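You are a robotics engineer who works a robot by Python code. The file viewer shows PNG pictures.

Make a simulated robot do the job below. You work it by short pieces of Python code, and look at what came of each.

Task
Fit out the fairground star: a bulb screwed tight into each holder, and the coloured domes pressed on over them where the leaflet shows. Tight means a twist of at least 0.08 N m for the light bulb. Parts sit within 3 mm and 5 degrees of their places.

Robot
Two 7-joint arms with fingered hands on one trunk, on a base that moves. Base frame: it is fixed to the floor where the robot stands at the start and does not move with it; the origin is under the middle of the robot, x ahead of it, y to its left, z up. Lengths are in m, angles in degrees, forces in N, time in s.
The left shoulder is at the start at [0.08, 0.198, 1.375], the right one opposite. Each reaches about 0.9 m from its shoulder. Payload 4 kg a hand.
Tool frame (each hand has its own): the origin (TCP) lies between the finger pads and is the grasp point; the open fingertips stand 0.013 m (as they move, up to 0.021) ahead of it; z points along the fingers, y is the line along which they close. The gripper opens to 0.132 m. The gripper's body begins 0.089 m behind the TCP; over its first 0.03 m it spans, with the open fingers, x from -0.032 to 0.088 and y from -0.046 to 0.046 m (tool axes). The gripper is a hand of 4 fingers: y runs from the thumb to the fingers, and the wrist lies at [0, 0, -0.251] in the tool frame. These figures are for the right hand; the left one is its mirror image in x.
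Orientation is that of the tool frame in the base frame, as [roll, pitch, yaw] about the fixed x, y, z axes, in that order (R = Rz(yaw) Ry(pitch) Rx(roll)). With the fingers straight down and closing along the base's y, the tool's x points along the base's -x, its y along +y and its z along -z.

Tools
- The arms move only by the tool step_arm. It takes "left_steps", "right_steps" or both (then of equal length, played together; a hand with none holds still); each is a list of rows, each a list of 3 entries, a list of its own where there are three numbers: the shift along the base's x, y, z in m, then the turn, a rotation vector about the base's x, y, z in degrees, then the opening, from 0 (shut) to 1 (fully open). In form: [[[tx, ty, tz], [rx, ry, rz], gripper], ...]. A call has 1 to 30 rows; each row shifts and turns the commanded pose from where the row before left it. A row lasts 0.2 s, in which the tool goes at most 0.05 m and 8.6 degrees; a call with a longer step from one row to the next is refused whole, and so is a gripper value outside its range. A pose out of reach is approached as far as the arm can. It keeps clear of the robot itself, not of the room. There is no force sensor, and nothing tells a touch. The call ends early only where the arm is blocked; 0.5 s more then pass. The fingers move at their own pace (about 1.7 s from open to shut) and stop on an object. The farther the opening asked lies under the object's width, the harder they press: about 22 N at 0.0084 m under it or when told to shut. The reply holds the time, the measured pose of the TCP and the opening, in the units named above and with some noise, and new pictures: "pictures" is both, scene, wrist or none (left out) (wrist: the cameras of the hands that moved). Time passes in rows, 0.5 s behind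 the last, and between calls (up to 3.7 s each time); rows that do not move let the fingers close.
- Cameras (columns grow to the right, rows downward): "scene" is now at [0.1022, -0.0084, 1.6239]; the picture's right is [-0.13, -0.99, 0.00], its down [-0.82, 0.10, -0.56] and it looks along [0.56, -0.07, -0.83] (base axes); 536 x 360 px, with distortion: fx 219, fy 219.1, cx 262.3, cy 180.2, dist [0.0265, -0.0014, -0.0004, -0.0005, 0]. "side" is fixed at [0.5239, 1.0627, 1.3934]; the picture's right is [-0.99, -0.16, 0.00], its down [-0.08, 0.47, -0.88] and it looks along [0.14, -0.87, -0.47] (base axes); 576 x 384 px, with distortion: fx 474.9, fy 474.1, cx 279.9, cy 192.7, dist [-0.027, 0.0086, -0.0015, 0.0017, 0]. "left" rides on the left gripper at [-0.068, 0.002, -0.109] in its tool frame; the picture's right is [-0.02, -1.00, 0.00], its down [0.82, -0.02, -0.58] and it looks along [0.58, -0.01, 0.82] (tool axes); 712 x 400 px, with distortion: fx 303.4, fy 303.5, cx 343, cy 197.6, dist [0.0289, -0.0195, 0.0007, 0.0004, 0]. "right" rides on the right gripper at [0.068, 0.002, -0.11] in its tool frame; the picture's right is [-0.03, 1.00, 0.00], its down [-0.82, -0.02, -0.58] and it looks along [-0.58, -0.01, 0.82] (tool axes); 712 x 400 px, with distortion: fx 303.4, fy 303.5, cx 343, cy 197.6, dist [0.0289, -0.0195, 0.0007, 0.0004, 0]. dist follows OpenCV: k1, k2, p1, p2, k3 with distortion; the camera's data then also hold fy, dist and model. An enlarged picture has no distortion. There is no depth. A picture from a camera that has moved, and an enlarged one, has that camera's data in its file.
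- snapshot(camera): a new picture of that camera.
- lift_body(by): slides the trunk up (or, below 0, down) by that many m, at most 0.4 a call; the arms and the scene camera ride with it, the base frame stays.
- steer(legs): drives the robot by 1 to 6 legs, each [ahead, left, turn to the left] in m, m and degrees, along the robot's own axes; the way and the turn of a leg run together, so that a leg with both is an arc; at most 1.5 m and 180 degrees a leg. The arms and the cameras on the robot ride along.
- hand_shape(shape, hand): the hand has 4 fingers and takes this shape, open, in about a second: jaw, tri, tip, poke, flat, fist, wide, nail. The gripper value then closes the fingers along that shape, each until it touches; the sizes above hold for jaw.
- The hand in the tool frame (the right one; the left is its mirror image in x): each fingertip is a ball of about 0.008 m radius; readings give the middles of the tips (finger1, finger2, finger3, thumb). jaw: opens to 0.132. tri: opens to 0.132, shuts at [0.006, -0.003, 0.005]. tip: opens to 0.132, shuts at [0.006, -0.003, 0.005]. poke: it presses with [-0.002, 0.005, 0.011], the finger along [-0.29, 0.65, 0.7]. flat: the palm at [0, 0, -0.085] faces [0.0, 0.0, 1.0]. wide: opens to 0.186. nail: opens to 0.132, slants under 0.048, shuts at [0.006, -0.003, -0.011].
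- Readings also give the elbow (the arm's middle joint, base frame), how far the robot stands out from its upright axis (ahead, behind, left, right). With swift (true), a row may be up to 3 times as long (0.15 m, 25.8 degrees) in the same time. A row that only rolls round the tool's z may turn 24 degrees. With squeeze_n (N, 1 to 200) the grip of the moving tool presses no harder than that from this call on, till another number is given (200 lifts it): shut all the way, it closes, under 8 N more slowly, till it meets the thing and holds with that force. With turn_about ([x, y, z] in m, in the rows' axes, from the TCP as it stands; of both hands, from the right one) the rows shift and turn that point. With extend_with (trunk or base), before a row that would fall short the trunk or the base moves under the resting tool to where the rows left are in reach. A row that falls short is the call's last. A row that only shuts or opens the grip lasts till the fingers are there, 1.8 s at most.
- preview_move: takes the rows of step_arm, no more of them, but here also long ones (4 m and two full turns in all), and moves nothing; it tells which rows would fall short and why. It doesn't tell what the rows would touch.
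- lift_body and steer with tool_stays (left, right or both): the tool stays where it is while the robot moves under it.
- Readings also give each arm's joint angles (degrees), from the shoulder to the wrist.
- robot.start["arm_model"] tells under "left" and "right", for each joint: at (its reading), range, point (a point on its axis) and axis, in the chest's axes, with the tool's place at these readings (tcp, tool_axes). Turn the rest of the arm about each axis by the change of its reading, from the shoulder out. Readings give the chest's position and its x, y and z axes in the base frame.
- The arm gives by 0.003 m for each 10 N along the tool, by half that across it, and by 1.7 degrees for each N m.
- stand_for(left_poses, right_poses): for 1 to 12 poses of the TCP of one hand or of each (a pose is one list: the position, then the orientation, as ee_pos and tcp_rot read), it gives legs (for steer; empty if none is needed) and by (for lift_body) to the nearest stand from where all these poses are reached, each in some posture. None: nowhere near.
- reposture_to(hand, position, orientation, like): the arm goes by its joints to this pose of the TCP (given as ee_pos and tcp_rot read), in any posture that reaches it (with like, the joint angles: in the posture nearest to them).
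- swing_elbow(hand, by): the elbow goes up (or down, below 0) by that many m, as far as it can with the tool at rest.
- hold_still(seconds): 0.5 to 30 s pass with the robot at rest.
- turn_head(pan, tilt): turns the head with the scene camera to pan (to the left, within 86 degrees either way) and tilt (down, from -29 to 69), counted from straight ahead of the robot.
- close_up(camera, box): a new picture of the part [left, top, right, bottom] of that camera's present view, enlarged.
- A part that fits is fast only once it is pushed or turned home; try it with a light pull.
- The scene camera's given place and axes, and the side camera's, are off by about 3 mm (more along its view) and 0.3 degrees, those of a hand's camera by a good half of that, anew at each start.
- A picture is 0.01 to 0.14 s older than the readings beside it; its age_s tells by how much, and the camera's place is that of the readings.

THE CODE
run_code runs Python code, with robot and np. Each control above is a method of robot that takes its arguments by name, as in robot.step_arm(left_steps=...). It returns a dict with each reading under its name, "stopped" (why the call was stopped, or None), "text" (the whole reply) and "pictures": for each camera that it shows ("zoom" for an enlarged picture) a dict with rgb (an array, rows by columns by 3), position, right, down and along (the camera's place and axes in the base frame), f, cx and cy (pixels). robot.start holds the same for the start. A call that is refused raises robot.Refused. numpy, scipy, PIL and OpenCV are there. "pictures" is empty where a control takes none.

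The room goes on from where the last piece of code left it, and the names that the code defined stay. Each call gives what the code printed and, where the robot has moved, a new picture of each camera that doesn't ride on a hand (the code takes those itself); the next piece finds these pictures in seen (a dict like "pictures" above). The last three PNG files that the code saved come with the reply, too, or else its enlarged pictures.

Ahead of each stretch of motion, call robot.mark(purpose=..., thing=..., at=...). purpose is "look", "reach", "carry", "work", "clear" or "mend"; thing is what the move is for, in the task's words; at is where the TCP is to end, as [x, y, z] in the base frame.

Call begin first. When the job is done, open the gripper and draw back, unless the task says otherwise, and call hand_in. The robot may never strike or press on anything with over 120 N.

Request:
begin()

```text
The code runs in /workdir/runs/start0.
t: 0.0
left_ee_pos: [0.4037, 0.3257, 0.9868]
left_tcp_rot: [-180.0, 0.0, -179.9]
left_width: 0.1318
left_shape: jaw
left_fingertips: [[-0.0184, 0.0743, 0.0055], [0.018, 0.0741, 0.0042], [0.0182, -0.0742, 0.0051], [-0.0178, -0.0736, 0.005]]
left_joint angles: [21.6, -36.5, 85.9, 62.6, 58.8, -146.3, 127.2]
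left_elbow: [0.1284, 0.2168, 1.1584]
right_ee_pos: [0.3115, -0.065, 1.0275]
right_tcp_rot: [-180.0, 0.0, -180.0]
right_width: 0.1319
right_shape: jaw
right_fingertips: [[0.0184, 0.0741, 0.0054], [-0.0185, 0.0742, 0.0045], [-0.0185, -0.0746, 0.0047], [0.0182, -0.0744, 0.0047]]
right_joint angles: [-29.8, -58.9, 92.6, 84.4, 105.8, 163.9, 45.7]
right_elbow: [0.0624, -0.2087, 1.171]
trunk travel left (down, up): [-0.784, 0.056]
robot x, y, heading: [0.003, 0.0021, -0.0]
stands out: [0.499, 0.275, 0.409, 0.347]
chest position: [0.0016, 0.0009, 1.3758]
chest axes: [[1.0, 0.0, -0.001], [0.0, 1.0, -0.0004], [0.001, 0.0004, 1.0]]
head pan, tilt: [-7.3, 55.9]
at 0 s; pictures: scene, side
```

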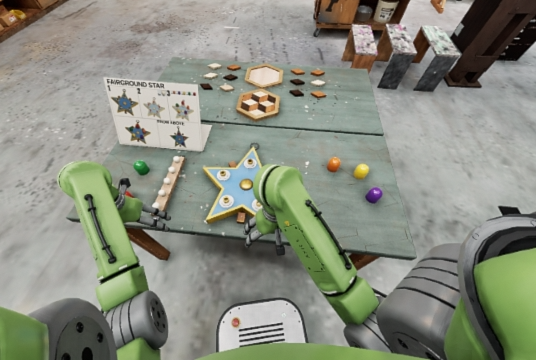

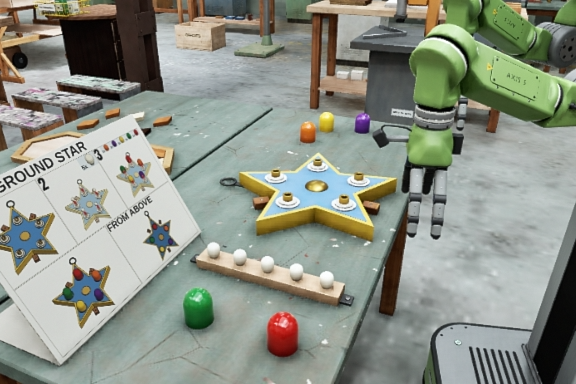

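```python
from PIL import Image
import cv2, json
print(robot.start.keys())
for k,v in robot.start['pictures'].items():
    print(k, {a:(b if a!='rgb' else b.shape) for a,b in v.items()})
print(json.dumps(robot.start['arm_model'], default=str))
def save(p,name,scale=1):
    im=Image.fromarray(np.asarray(p['rgb']).astype(np.uint8))
    if scale!=1: im=im.resize((int(im.width*scale),int(im.height*scale)),Image.LANCZOS)
    im.save(name)
r=robot.close_up(camera='scene',box=[100,70,215,160]); print(r['text']); z1=r['pictures']['zoom']; save(z1,'a.png')
print({a:(b if a!='rgb' else b.shape) for a,b in z1.items()})
r=robot.close_up(camera='side',box=[0,110,220,370]); z2=r['pictures']['zoom']; save(z2,'b.png')
r=robot.close_up(camera='side',box=[210,130,410,250]); z3=r['pictures']['zoom']; save(z3,'c.png')
```

```text
dict_keys(['stopped', 'text', 't', 'left_ee_pos', 'left_tcp_rot', 'left_width', 'left_shape', 'left_fingertips', 'left_joint angles', 'left_elbow', 'right_ee_pos', 'right_tcp_rot', 'right_width', 'right_shape', 'right_fingertips', 'right_joint angles', 'right_elbow', 'trunk travel left (down, up)', 'robot x, y, heading', 'stands out', 'chest position', 'chest axes', 'head pan, tilt', 'pictures', 'arm_model'])
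scene {'position': array([ 0.1022, -0.0084,  1.6239]), 'right': array([-1.267e-01, -9.919e-01,  5.000e-04]), 'down': array([-0.8217,  0.1047, -0.5603]), 'along': array([ 0.5557, -0.0714, -0.8283]), 'f': 219.0, 'cx': 262.3, 'cy': 180.2, 'fy': 219.1, 'dist': array([ 0.0265, -0.0014, -0.0004, -0.0005,  0.    ]), 'model': 'radial', 'age_s': 0.109, 'rgb': (360, 536, 3)}
right {'position': array([ 0.2428, -0.0644,  1.1373]), 'right': array([ 0.0255,  0.9997, -0.001 ]), 'down': array([ 0.816 , -0.0202,  0.5778]), 'along': array([ 0.5776, -0.0155, -0.8162]), 'f': 303.4, 'cx': 343.0, 'cy': 197.6, 'fy': 303.5, 'dist': array([ 0.0289, -0.0195,  0.0007,  0.0004,  0.    ]), 'model': 'radial', 'age_s': 0.102, 'rgb': (400, 712, 3)}
left {'position': array([0.4724, 0.3268, 1.097 ]), 'right': array([ 2.420e-02, -9.997e-01, -6.000e-04]), 'down': array([-0.8155, -0.0201,  0.5784]), 'along': array([-0.5782, -0.0135, -0.8157]), 'f': 303.4, 'cx': 343.0, 'cy': 197.6, 'fy': 303.5, 'dist': array([ 0.0289, -0.0195,  0.0007,  0.0004,  0.    ]), 'model': 'radial', 'age_s': 0.113, 'rgb': (400, 712, 3)}
side {'position': array([0.5239, 1.0627, 1.3934]), 'right': array([-0.9871, -0.1602,  0.    ]), 'down': array([-0.0755,  0.4655, -0.8818]), 'along': array([ 0.1413, -0.8704, -0.4716]), 'f': 474.9, 'cx': 279.9, 'cy': 192.7, 'fy': 474.1, 'dist': array([-0.027 ,  0.0086, -0.0015,  0.0017,  0.    ]), 'model': 'radial', 'age_s': 0.13, 'rgb': (384, 576, 3)}
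{"left": {"at": [21.6, -36.5, 85.94, 62.56, 58.78, -146.32, 127.17], "range": [[-107.0, 107.0], [-66.0, 124.0], [-26.0, 95.0], [2.0, 147.0], [-164.0, 164.0], [-164.0, 164.0], [-172.0, 172.0]], "point": [[0.0786, 0.197, 0.1003], [0.0787, 0.197, 0.0003], [-0.0141, 0.1603, -0.1348], [0.1264, 0.2159, -0.2165], [0.2231, 0.2542, -0.2132], [0.4019, 0.325, -0.1353], [0.402, 0.3251, -0.2053]], "axis": [[-0.001, -0.0004, 1.0], [0.3682, -0.9298, 0.0], [0.3682, -0.9298, 0.0], [0.3682, -0.9298, 0.0], [-0.8617, -0.3412, -0.3756], [-0.5244, -0.6904, 0.4984], [-0.0016, -0.0013, 1.0]], "slides": [false, false, false, false, false, false, false], "tcp": [0.4023, 0.3254, -0.3866], "tool_axes": [[-1.0, 0.0006, -0.0016], [0.0006, 1.0, 0.0013], [0.0016, 0.0013, -1.0]]}, "right": {"at": [-29.84, -58.91, 92.59, 84.37, 105.82, 163.86, 45.66], "range": [[-107.0, 107.0], [-66.0, 124.0], [-26.0, 95.0], [2.0, 147.0], [-164.0, 164.0], [-164.0, 164.0], [-172.0, 172.0]], "point": [[0.0786, -0.1981, 0.1002], [0.0787, -0.198, 0.0001], [-0.046, -0.2695, -0.0867], [0.0609, -0.2083, -0.2064], [0.1503, -0.157, -0.1922], [0.3091, -0.0659, -0.0944], [0.3092, -0.0659, -0.1644]], "axis": [[0.001, 0.0004, -1.0], [0.4975, -0.8675, 0.0002], [0.4975, -0.8675, 0.0002], [0.4975, -0.8675, 0.0002], [0.7651, 0.4389, 0.4711], [0.6058, 0.6195, -0.4993], [0.0011, 0.0004, -1.0]], "slides": [false, false, false, false, false, false, false], "tcp": [0.3094, -0.0658, -0.3458], "tool_axes": [[-1.0, 0.0, -0.0011], [0.0, 1.0, 0.0004], [0.0011, 0.0004, -1.0]]}}
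4.00 times; it has an f, cx and cy of its own
{'position': array([ 0.1022, -0.0084,  1.6239]), 'right': array([-1.267e-01, -9.919e-01,  5.000e-04]), 'down': array([-0.8217,  0.1047, -0.5603]), 'along': array([ 0.5557, -0.0714, -0.8283]), 'f': 876.3, 'cx': 681.6, 'cy': 436.8, 'age_s': 0.109, 'rgb': (357, 536, 3)}
at 0 s; pictures: a.png, b.png, c.png
```

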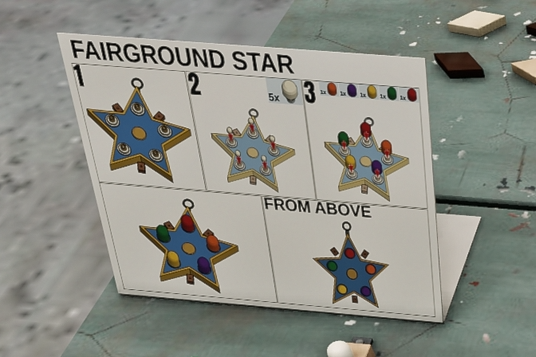

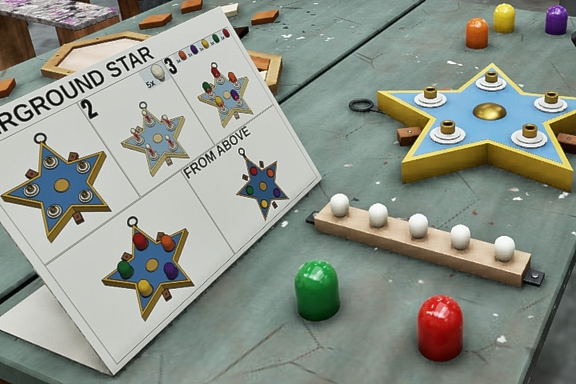

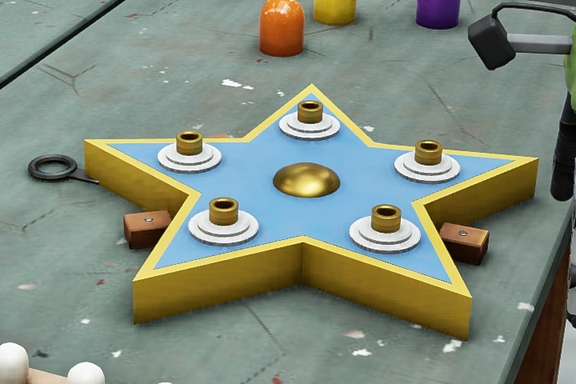

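```python
r=robot.close_up(camera='scene',box=[160,115,200,152]); save(r['pictures']['zoom'],'a.png',1.6); print(r['text'])
r=robot.close_up(camera='scene',box=[125,82,200,125]); save(r['pictures']['zoom'],'b.png',2); print(r['text'])
r=robot.close_up(camera='side',box=[40,125,190,270]); save(r['pictures']['zoom'],'c.png',2); print(r['text'])
```

```text
9.68 times; it has an f, cx and cy of its own
7.26 times; it has an f, cx and cy of its own
2.62 times; it has an f, cx and cy of its own
at 0 s; pictures: a.png, b.png, c.png
```

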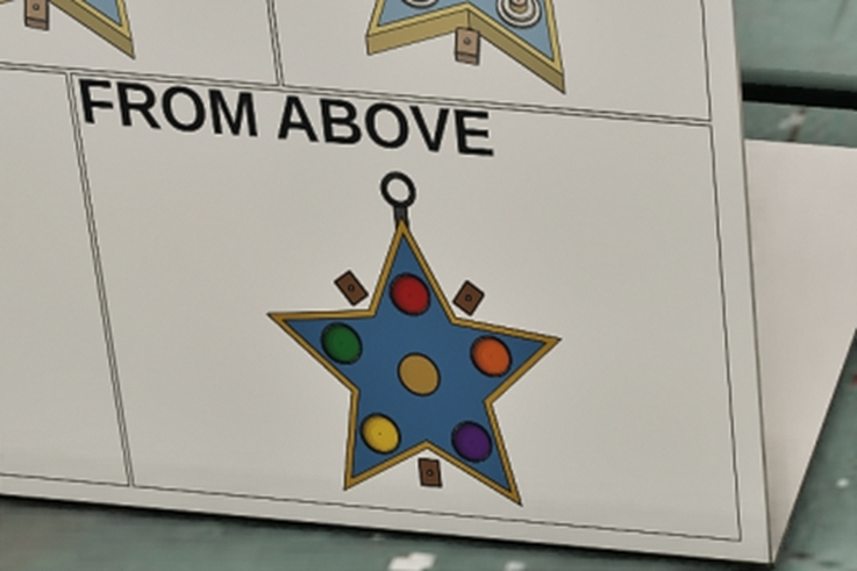

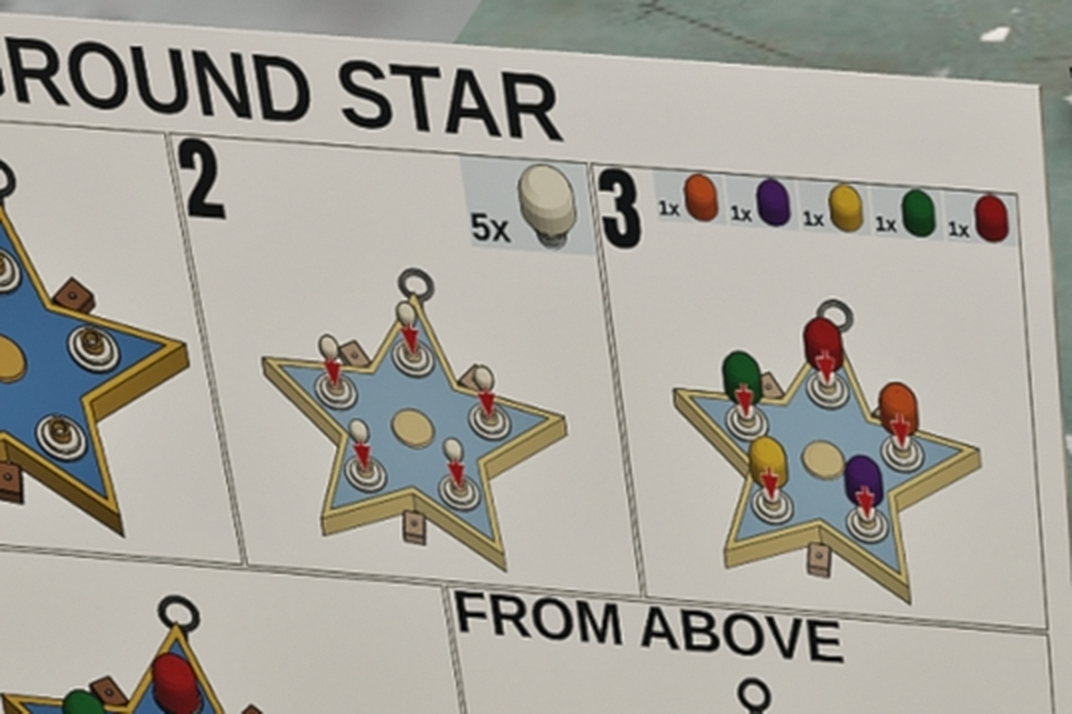

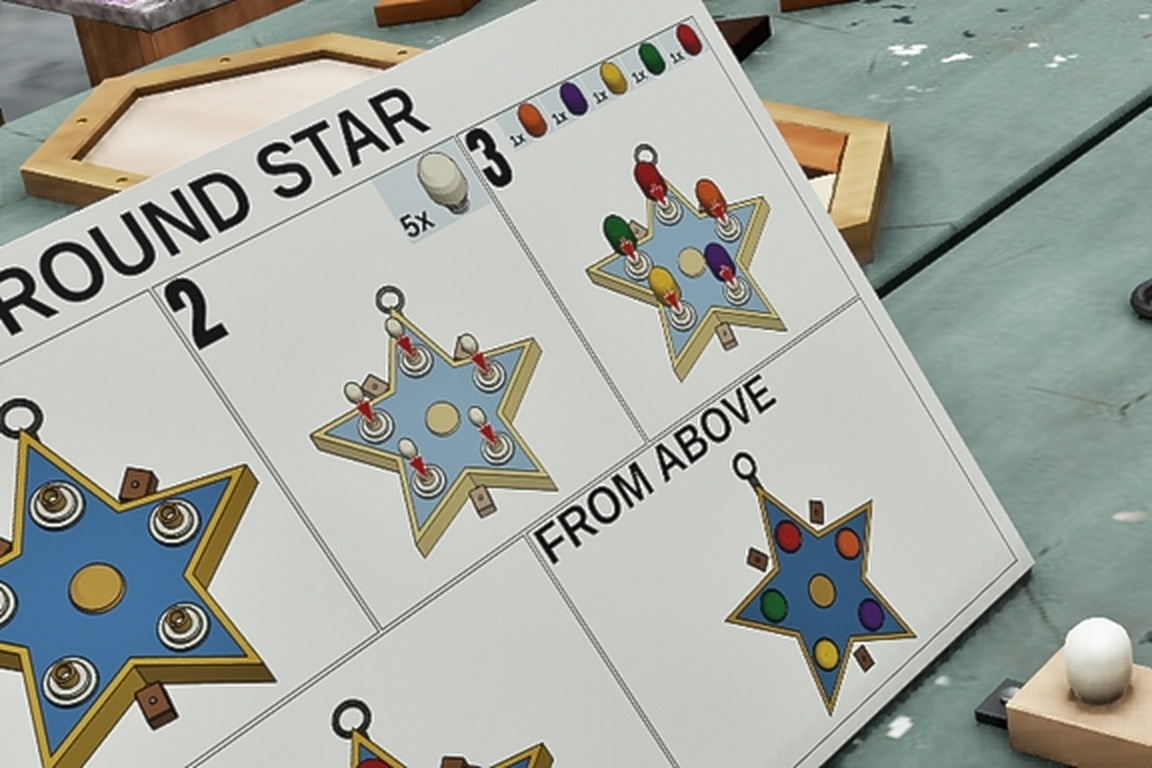

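```python
r=robot.close_up(camera='side',box=[185,230,365,320]); z_rack=r['pictures']['zoom']; save(z_rack,'a.png',2); print(r['text'])
r=robot.snapshot(camera='right'); pr=r['pictures']['right']; save(pr,'b.png',1.5)
r=robot.snapshot(camera='left'); pl=r['pictures']['left']; save(pl,'c.png',1.5)
```

```text
3.19 times; it has an f, cx and cy of its own
at 0 s; pictures: a.png, b.png, c.png
```

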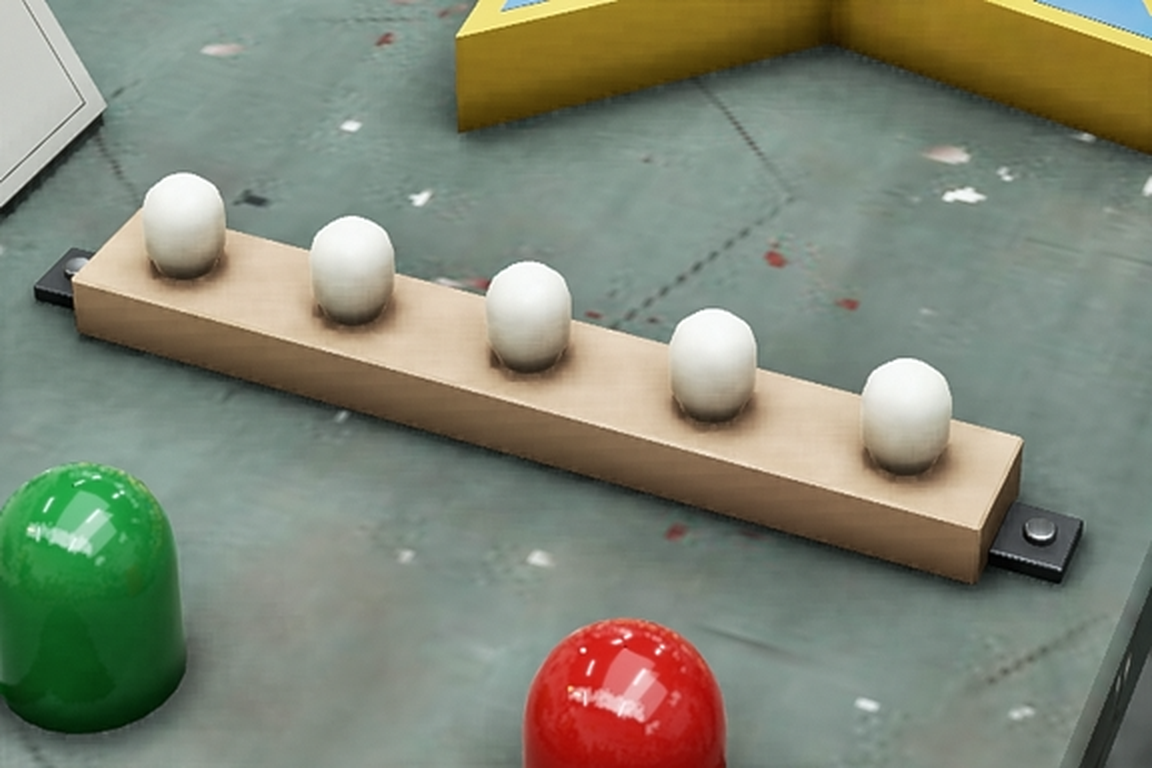

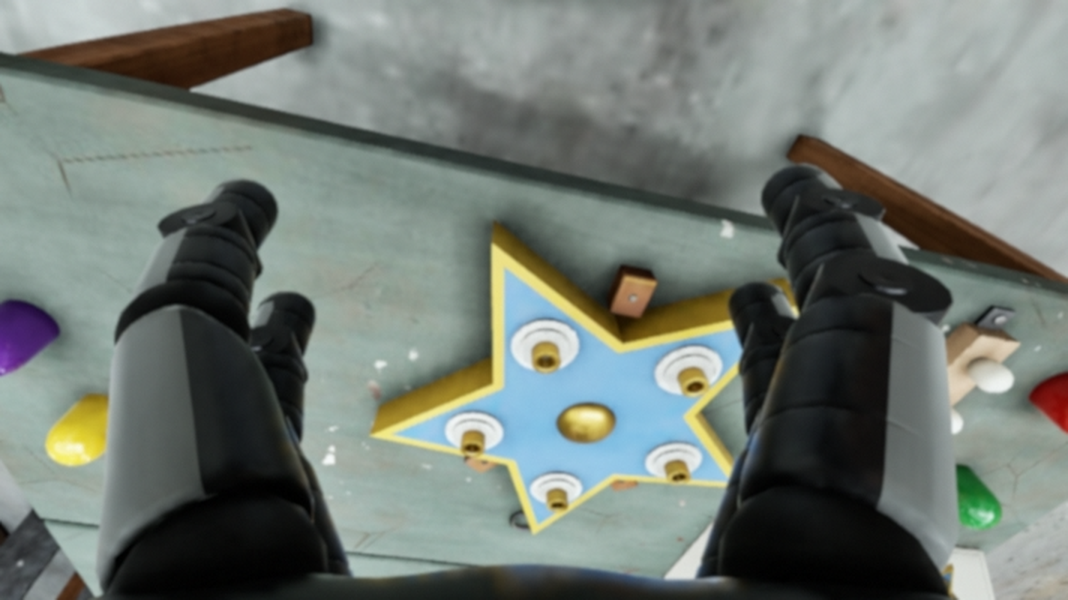

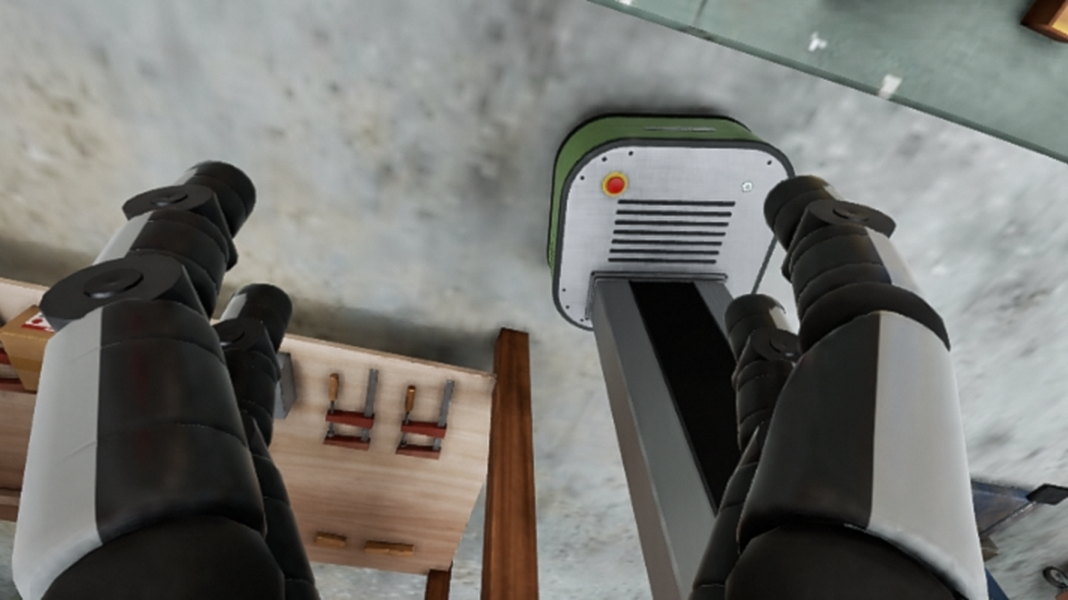

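```python
def ray(p,u,v):
    x=(u-p['cx'])/p['f']; y=(v-p['cy'])/p.get('fy',p['f'])
    if 'dist' in p and p['dist'] is not None:
        K=np.array([[p['f'],0,p['cx']],[0,p.get('fy',p['f']),p['cy']],[0,0,1]])
        q=cv2.undistortPoints(np.array([[[u,v]]],float),K,np.array(p['dist'],float))[0,0]; x,y=q
    d=np.array(p['right'])*x+np.array(p['down'])*y+np.array(p['along'])
    return np.array(p['position'],float), d/np.linalg.norm(d)
def proj(p,X):
    X=np.atleast_2d(np.array(X,float))-np.array(p['position'])
    c=np.stack([X@np.array(p['right']),X@np.array(p['down']),X@np.array(p['along'])],1)
    K=np.array([[p['f'],0,p['cx']],[0,p.get('fy',p['f']),p['cy']],[0,0,1]])
    D=np.array(p['dist'],float) if p.get('dist') is not None else np.zeros(5)
    return cv2.projectPoints(c,np.zeros(3),np.zeros(3),K,D)[0][:,0]
def tri(rs):
    A=np.zeros((3,3));b=np.zeros(3)
    for o,d in rs:
        M=np.eye(3)-np.outer(d,d);A+=M;b+=M@o
    X=np.linalg.solve(A,b)
    return X,[float(np.linalg.norm(np.cross(X-o,d))) for o,d in rs]
def onz(p,u,v,z):
    o,d=ray(p,u,v); return o+d*(z-o[2])/d[2]
def cu(cam,box,name=None,scale=2):
    p=robot.close_up(camera=cam,box=[float(b) for b in box])['pictures']['zoom']
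    if name: save(p,name,scale)
    return p
np.set_printoptions(precision=4,suppress=True)
s_star=cu('scene',[195,140,285,230],'a.png')
d_star=cu('side',[262,148,370,220],'b.png')
r_star=cu('right',[240,140,520,370],'c.png')
for p in (s_star,d_star,r_star): print(p['f'],p['cx'],p['cy'],p['rgb'].shape)
```

```text
871.6 356.3 159.5 (357, 536, 3)
2525.7 95.9 238.0 (384, 576, 3)
528.3 292.5 100.1 (398, 712, 3)
at 0 s; pictures: a.png, b.png, c.png
```

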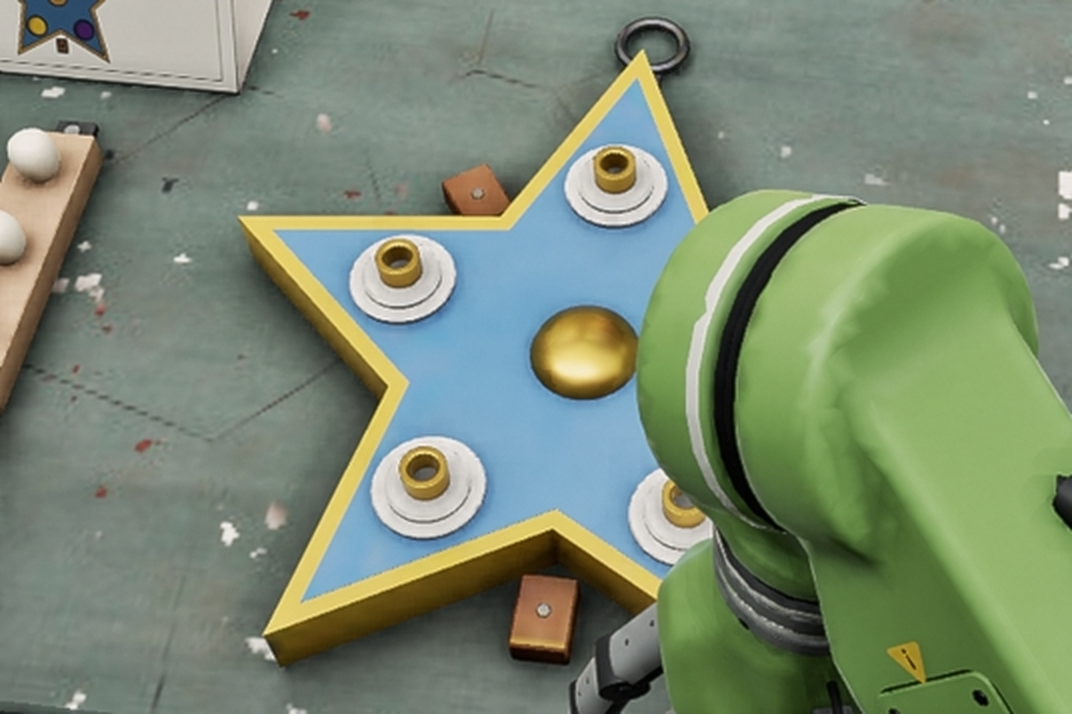

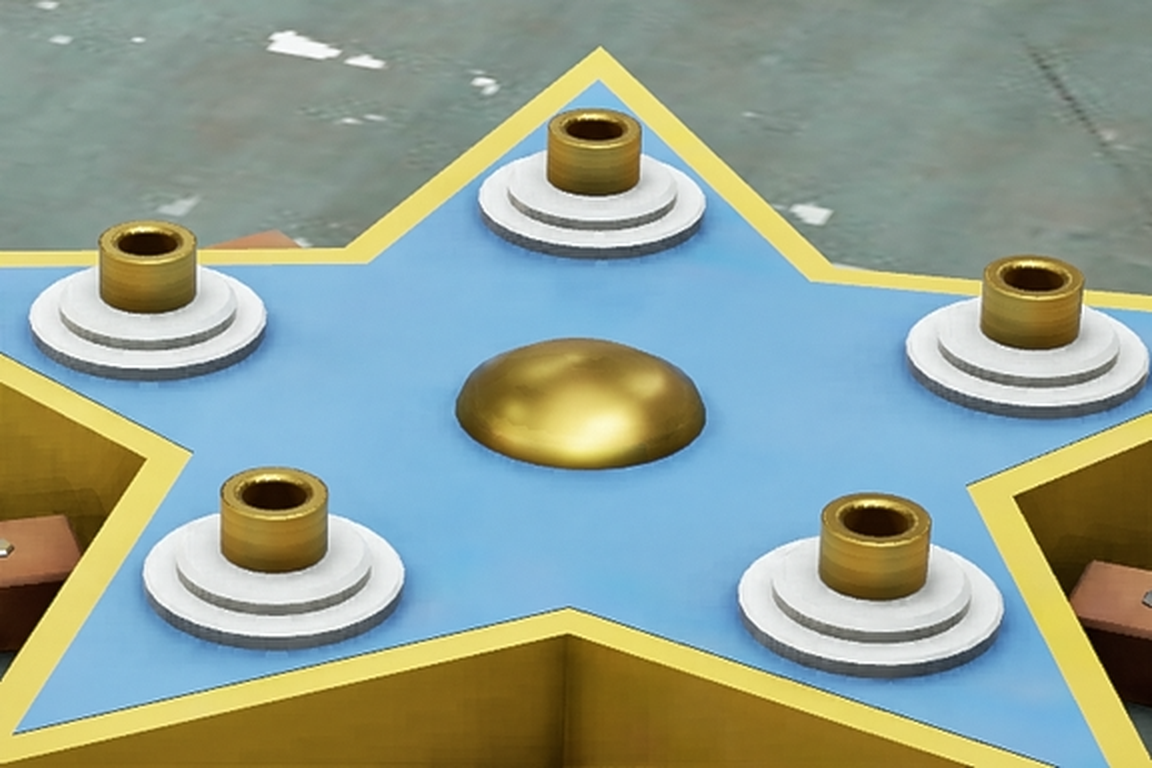

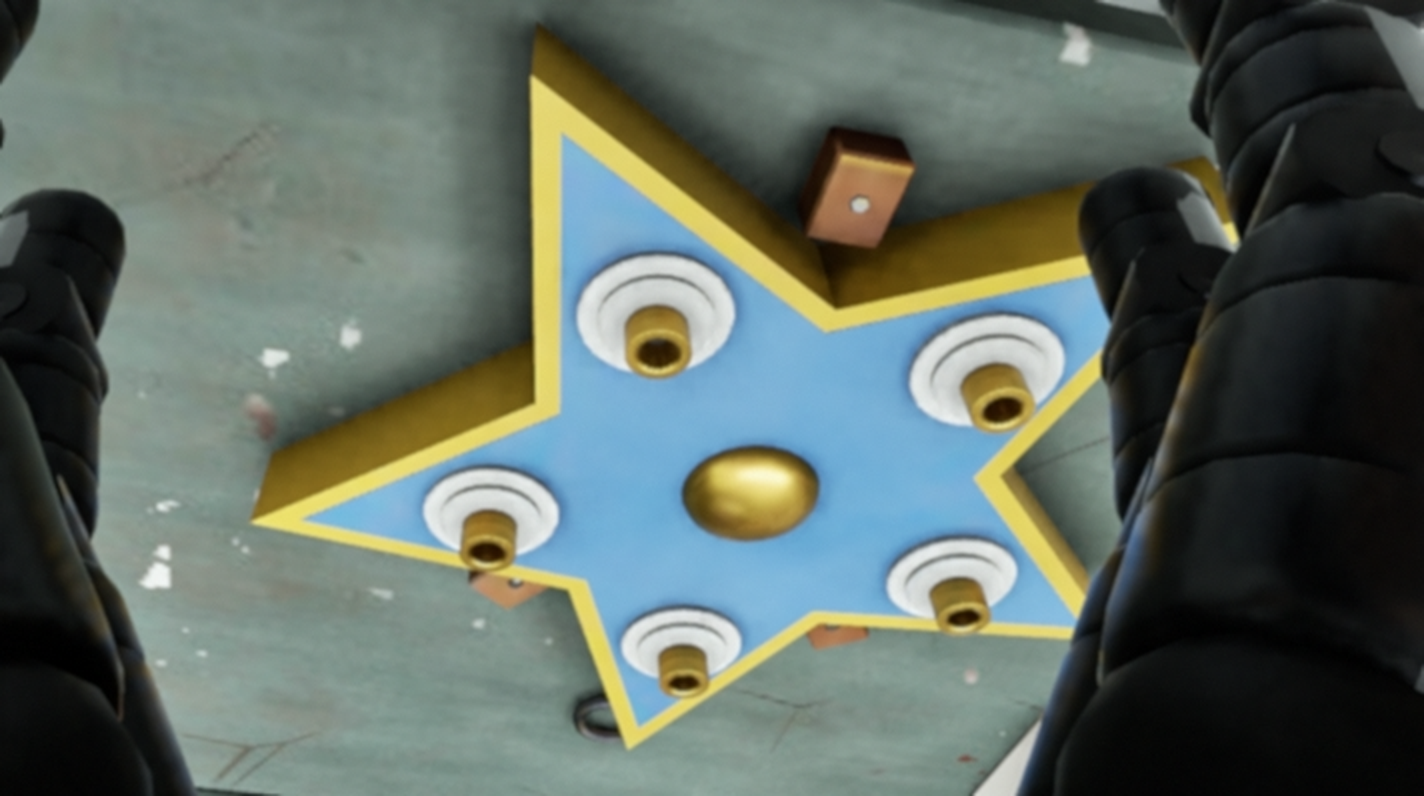

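```python
def R2(p,u,v,s=2): return ray(p,(u+0.5)/s-0.5,(v+0.5)/s-0.5)
obs={'red':[(s_star,614,161),(d_star,147,241),(r_star,684,681)],
'green':[(s_star,398,258),(d_star,274,491),(r_star,962,615)],
'yellow':[(s_star,423,465),(d_star,876,517),(r_star,1002,409)],
'purple':[(d_star,1033,276),(r_star,659,352)],
'orange':[(d_star,594,128),(r_star,488,550)]}
H={}
for k,o in obs.items():
    X,e=tri([R2(*a) for a in o]); H[k]=X; print(k,X,np.round(e,4))
    if len(o)==3:
        for i,j in((0,1),(0,2),(1,2)):
            print('    ',i,j,*tri([R2(*o[i]),R2(*o[j])]))
c=np.mean(list(H.values()),0); print(c,[np.linalg.norm(v-c) for v in H.values()])
s_rack=cu('scene',[140,150,200,220],'a.png')
d_rack=z_rack
s_dome=cu('scene',[315,148,395,210],'b.png')
d_dome=cu('side',[290,100,380,150],'c.png')
```

```text
red [ 0.7158 -0.0313  0.8658] [0.0064 0.0034 0.0035]
     0 1 [ 0.7161 -0.0313  0.868 ] [0.004759968003635251, 0.004759968003635289]
     0 2 [ 0.7356 -0.0308  0.8509] [0.001989441881995441, 0.001989441881995432]
     1 2 [ 0.7123 -0.0307  0.8644] [0.0004783101458681037, 0.00047831014586808006]
green [0.666  0.0897 0.8651] [0.0051 0.0026 0.0028]
     0 1 [0.6665 0.0896 0.8667] [0.003802962228079867, 0.003802962228079851]
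     0 2 [0.6778 0.0927 0.8556] [0.002546753163058314, 0.0025467531630582684]
     1 2 [0.6634 0.0898 0.8639] [0.00029702885070883087, 0.00029702885070885104]
yellow [0.5353 0.0809 0.866 ] [0.0061 0.0039 0.0024]
     0 1 [0.5359 0.0811 0.8674] [0.004950735728085386, 0.00495073572808539]
     0 2 [0.5457 0.0838 0.8558] [0.003267410902912747, 0.0032674109029127755]
     1 2 [0.5322 0.0808 0.8648] [0.000620551031237611, 0.00062055103123759]
purple [ 0.5001 -0.0453  0.8655] [0.0005 0.0005]
orange [ 0.6113 -0.1143  0.865 ] [0.0002 0.0002]
[ 0.6057 -0.0041  0.8655] [np.float64(0.11342383226970708), np.float64(0.11152887232074393), np.float64(0.11031407222546512), np.float64(0.11336220692021676), np.float64(0.11041467623128878)]
at 0 s; pictures: a.png, b.png, c.png
```

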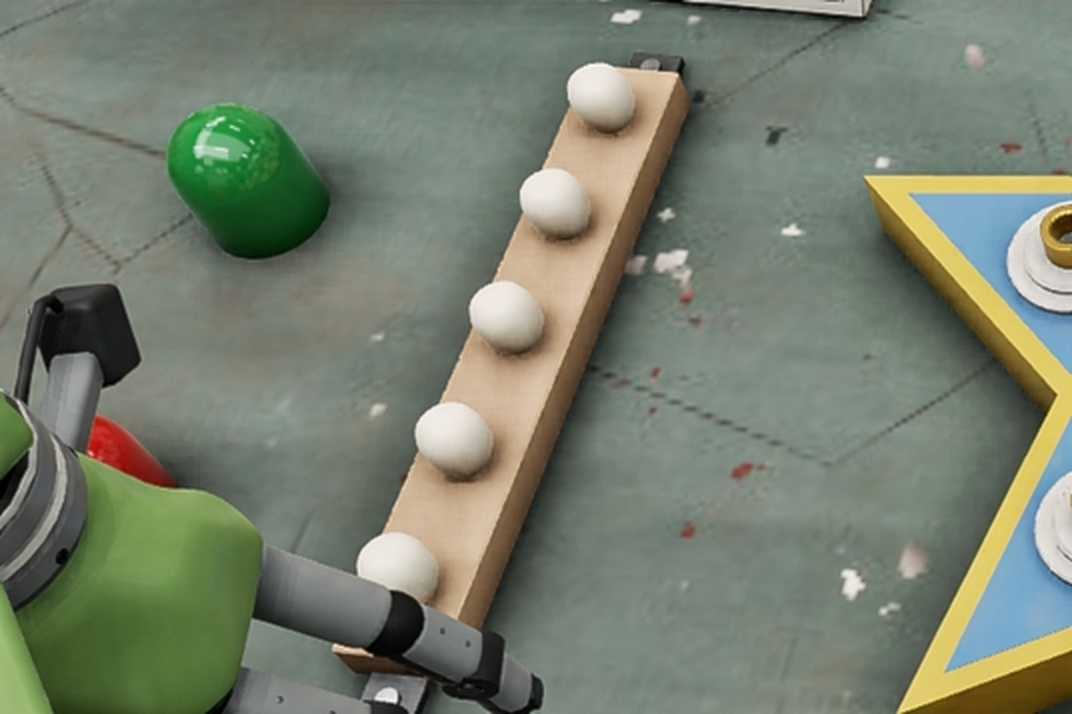

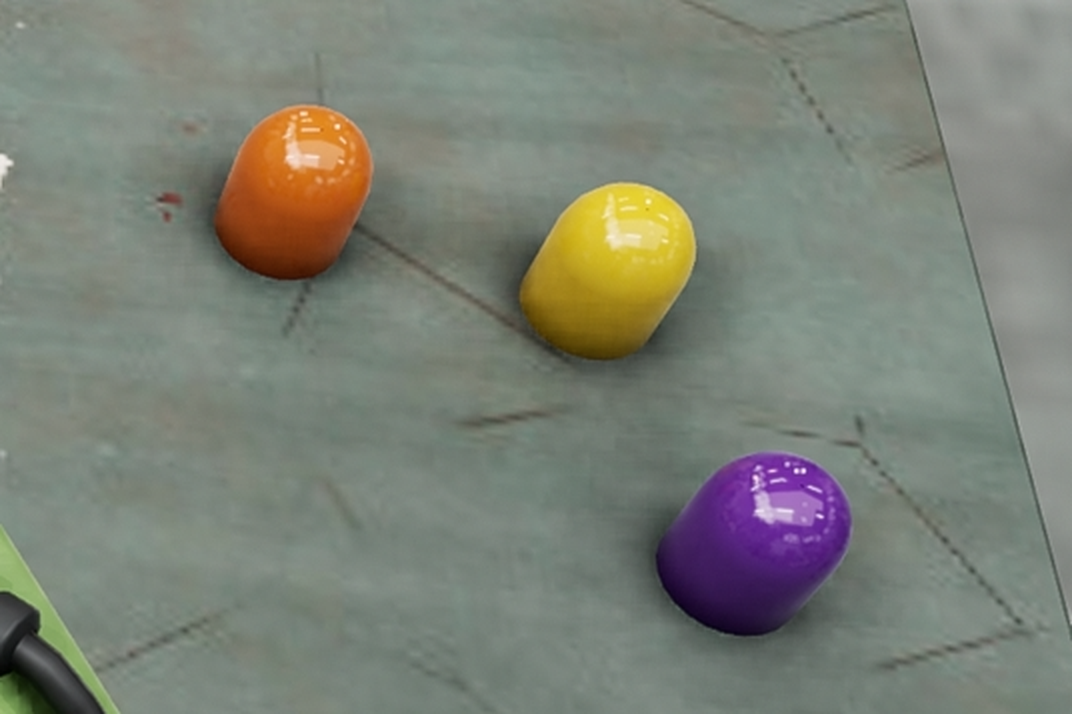

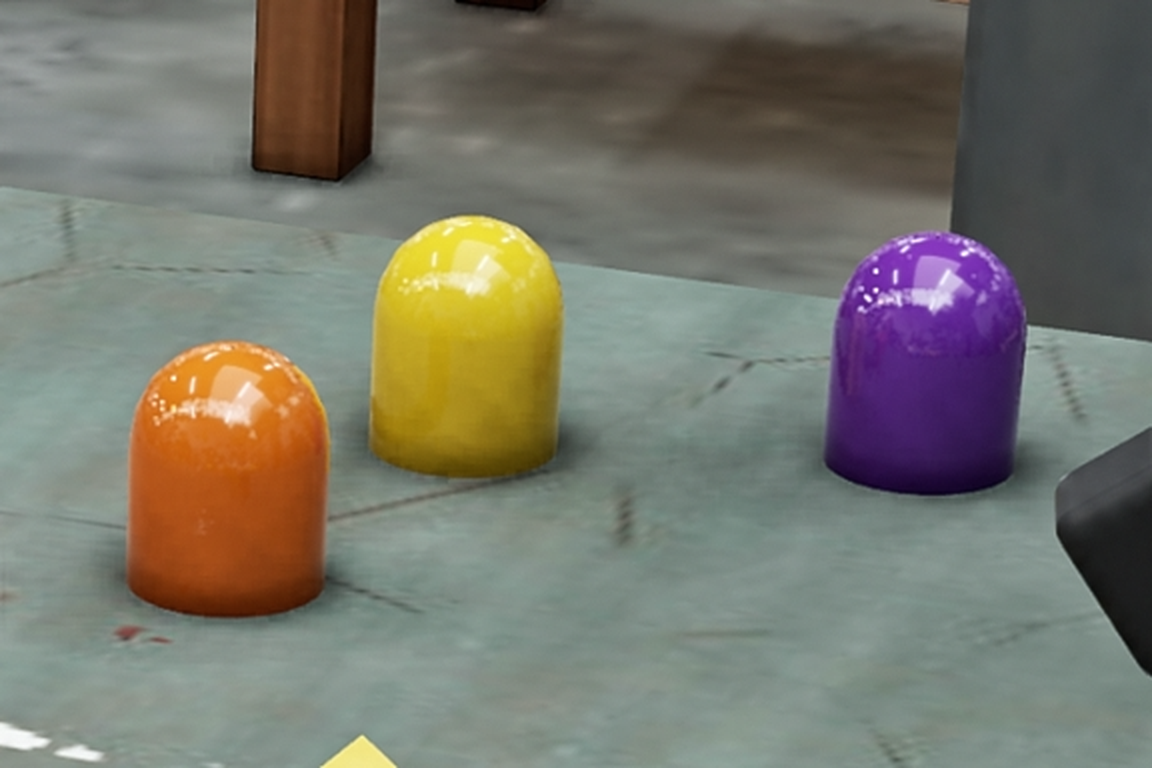

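```python
sb=[(601,97),(555,203),(506,317),(454,439),(398,571)]
db=[(184,226),(352,270),(529,316),(713,365),(906,416)]
B=[]
for a,b in zip(sb,db):
    X,e=tri([R2(s_rack,*a),R2(d_rack,*b)]);B.append(X);print(X,e)
def size(p,px,X,s=2): return px/s/p['f']*((np.array(X)-p['position'])@p['along'])
print('bulb d',size(d_rack,86,B[2]),'len',size(d_rack,109,B[2]))
print('holder od',size(d_star,107,H['green']),'id',size(d_star,66,H['green']),'step',size(d_star,195,H['green']),'plate',size(d_star,261,H['green']))
# table points
for nm,o in {'fleck1':[(s_star,182,259),(d_rack,419,198)],'redspot':[(s_star,143,445),(d_rack,775,258)],'starcorner':[(s_star,238,216),(d_rack,456,38)],'crack':[(s_star,213,438),(d_rack,792,197)],'pink':[(s_star,275,514),(d_rack,947,153)]}.items():
    print(nm,*tri([R2(*a) for a in o]))
D={}
for k,a,b in [('orange',(305,170),(229,438)),('yellow',(626,250),(468,308)),('purple',(777,524),(930,325))]:
    X,e=tri([R2(s_dome,*a),R2(d_dome,*b)]);D[k]=X;print(k,X,e)
print('dome d',size(d_dome,199,D['orange']))
d_gr=cu('side',[170,280,315,365],'a.png')
s_gr=cu('scene',[110,150,170,205],'b.png')
d_sw=cu('side',[215,140,400,250],'c.png')
```

```text
[0.7876 0.3004 0.8386] [0.004347749892402393, 0.004347749892402355]
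[0.7294 0.3151 0.8386] [0.004384454629216632, 0.00438445462921687]
[0.6709 0.3296 0.8387] [0.004475649369981769, 0.004475649369981995]
[0.6129 0.3442 0.8383] [0.004581538490403158, 0.0045815384904030945]
[0.5546 0.3588 0.8379] [0.004533982090998514, 0.004533982090998656]
bulb d 0.02614188811307642 len 0.033133323306108485
holder od 0.023641739483505085 id 0.014582755195433044 step 0.043085413077415806 plate 0.05766816827284885
fleck1 [0.7294 0.2224 0.8025] [0.0041815613903560195, 0.004181561390356056]
redspot [0.6054 0.2383 0.8029] [0.004581678616115052, 0.004581678616115236]
starcorner [0.7243 0.1812 0.8426] [0.0045565372538591276, 0.0045565372538593826]
crack [0.6043 0.201  0.8027] [0.0053117489973067865, 0.005311748997306785]
pink [0.5533 0.167  0.8035] [0.005026074165590719, 0.005026074165590566]
orange [ 0.6731 -0.4104  0.844 ] [0.004677750537148183, 0.004677750537148078]
yellow [ 0.6199 -0.5204  0.8439] [0.004604776814841732, 0.004604776814841818]
purple [ 0.4963 -0.5278  0.8433] [0.004815629553001116, 0.00481562955300106]
dome d 0.05117269308286725
at 0 s; pictures: a.png, b.png, c.png
```

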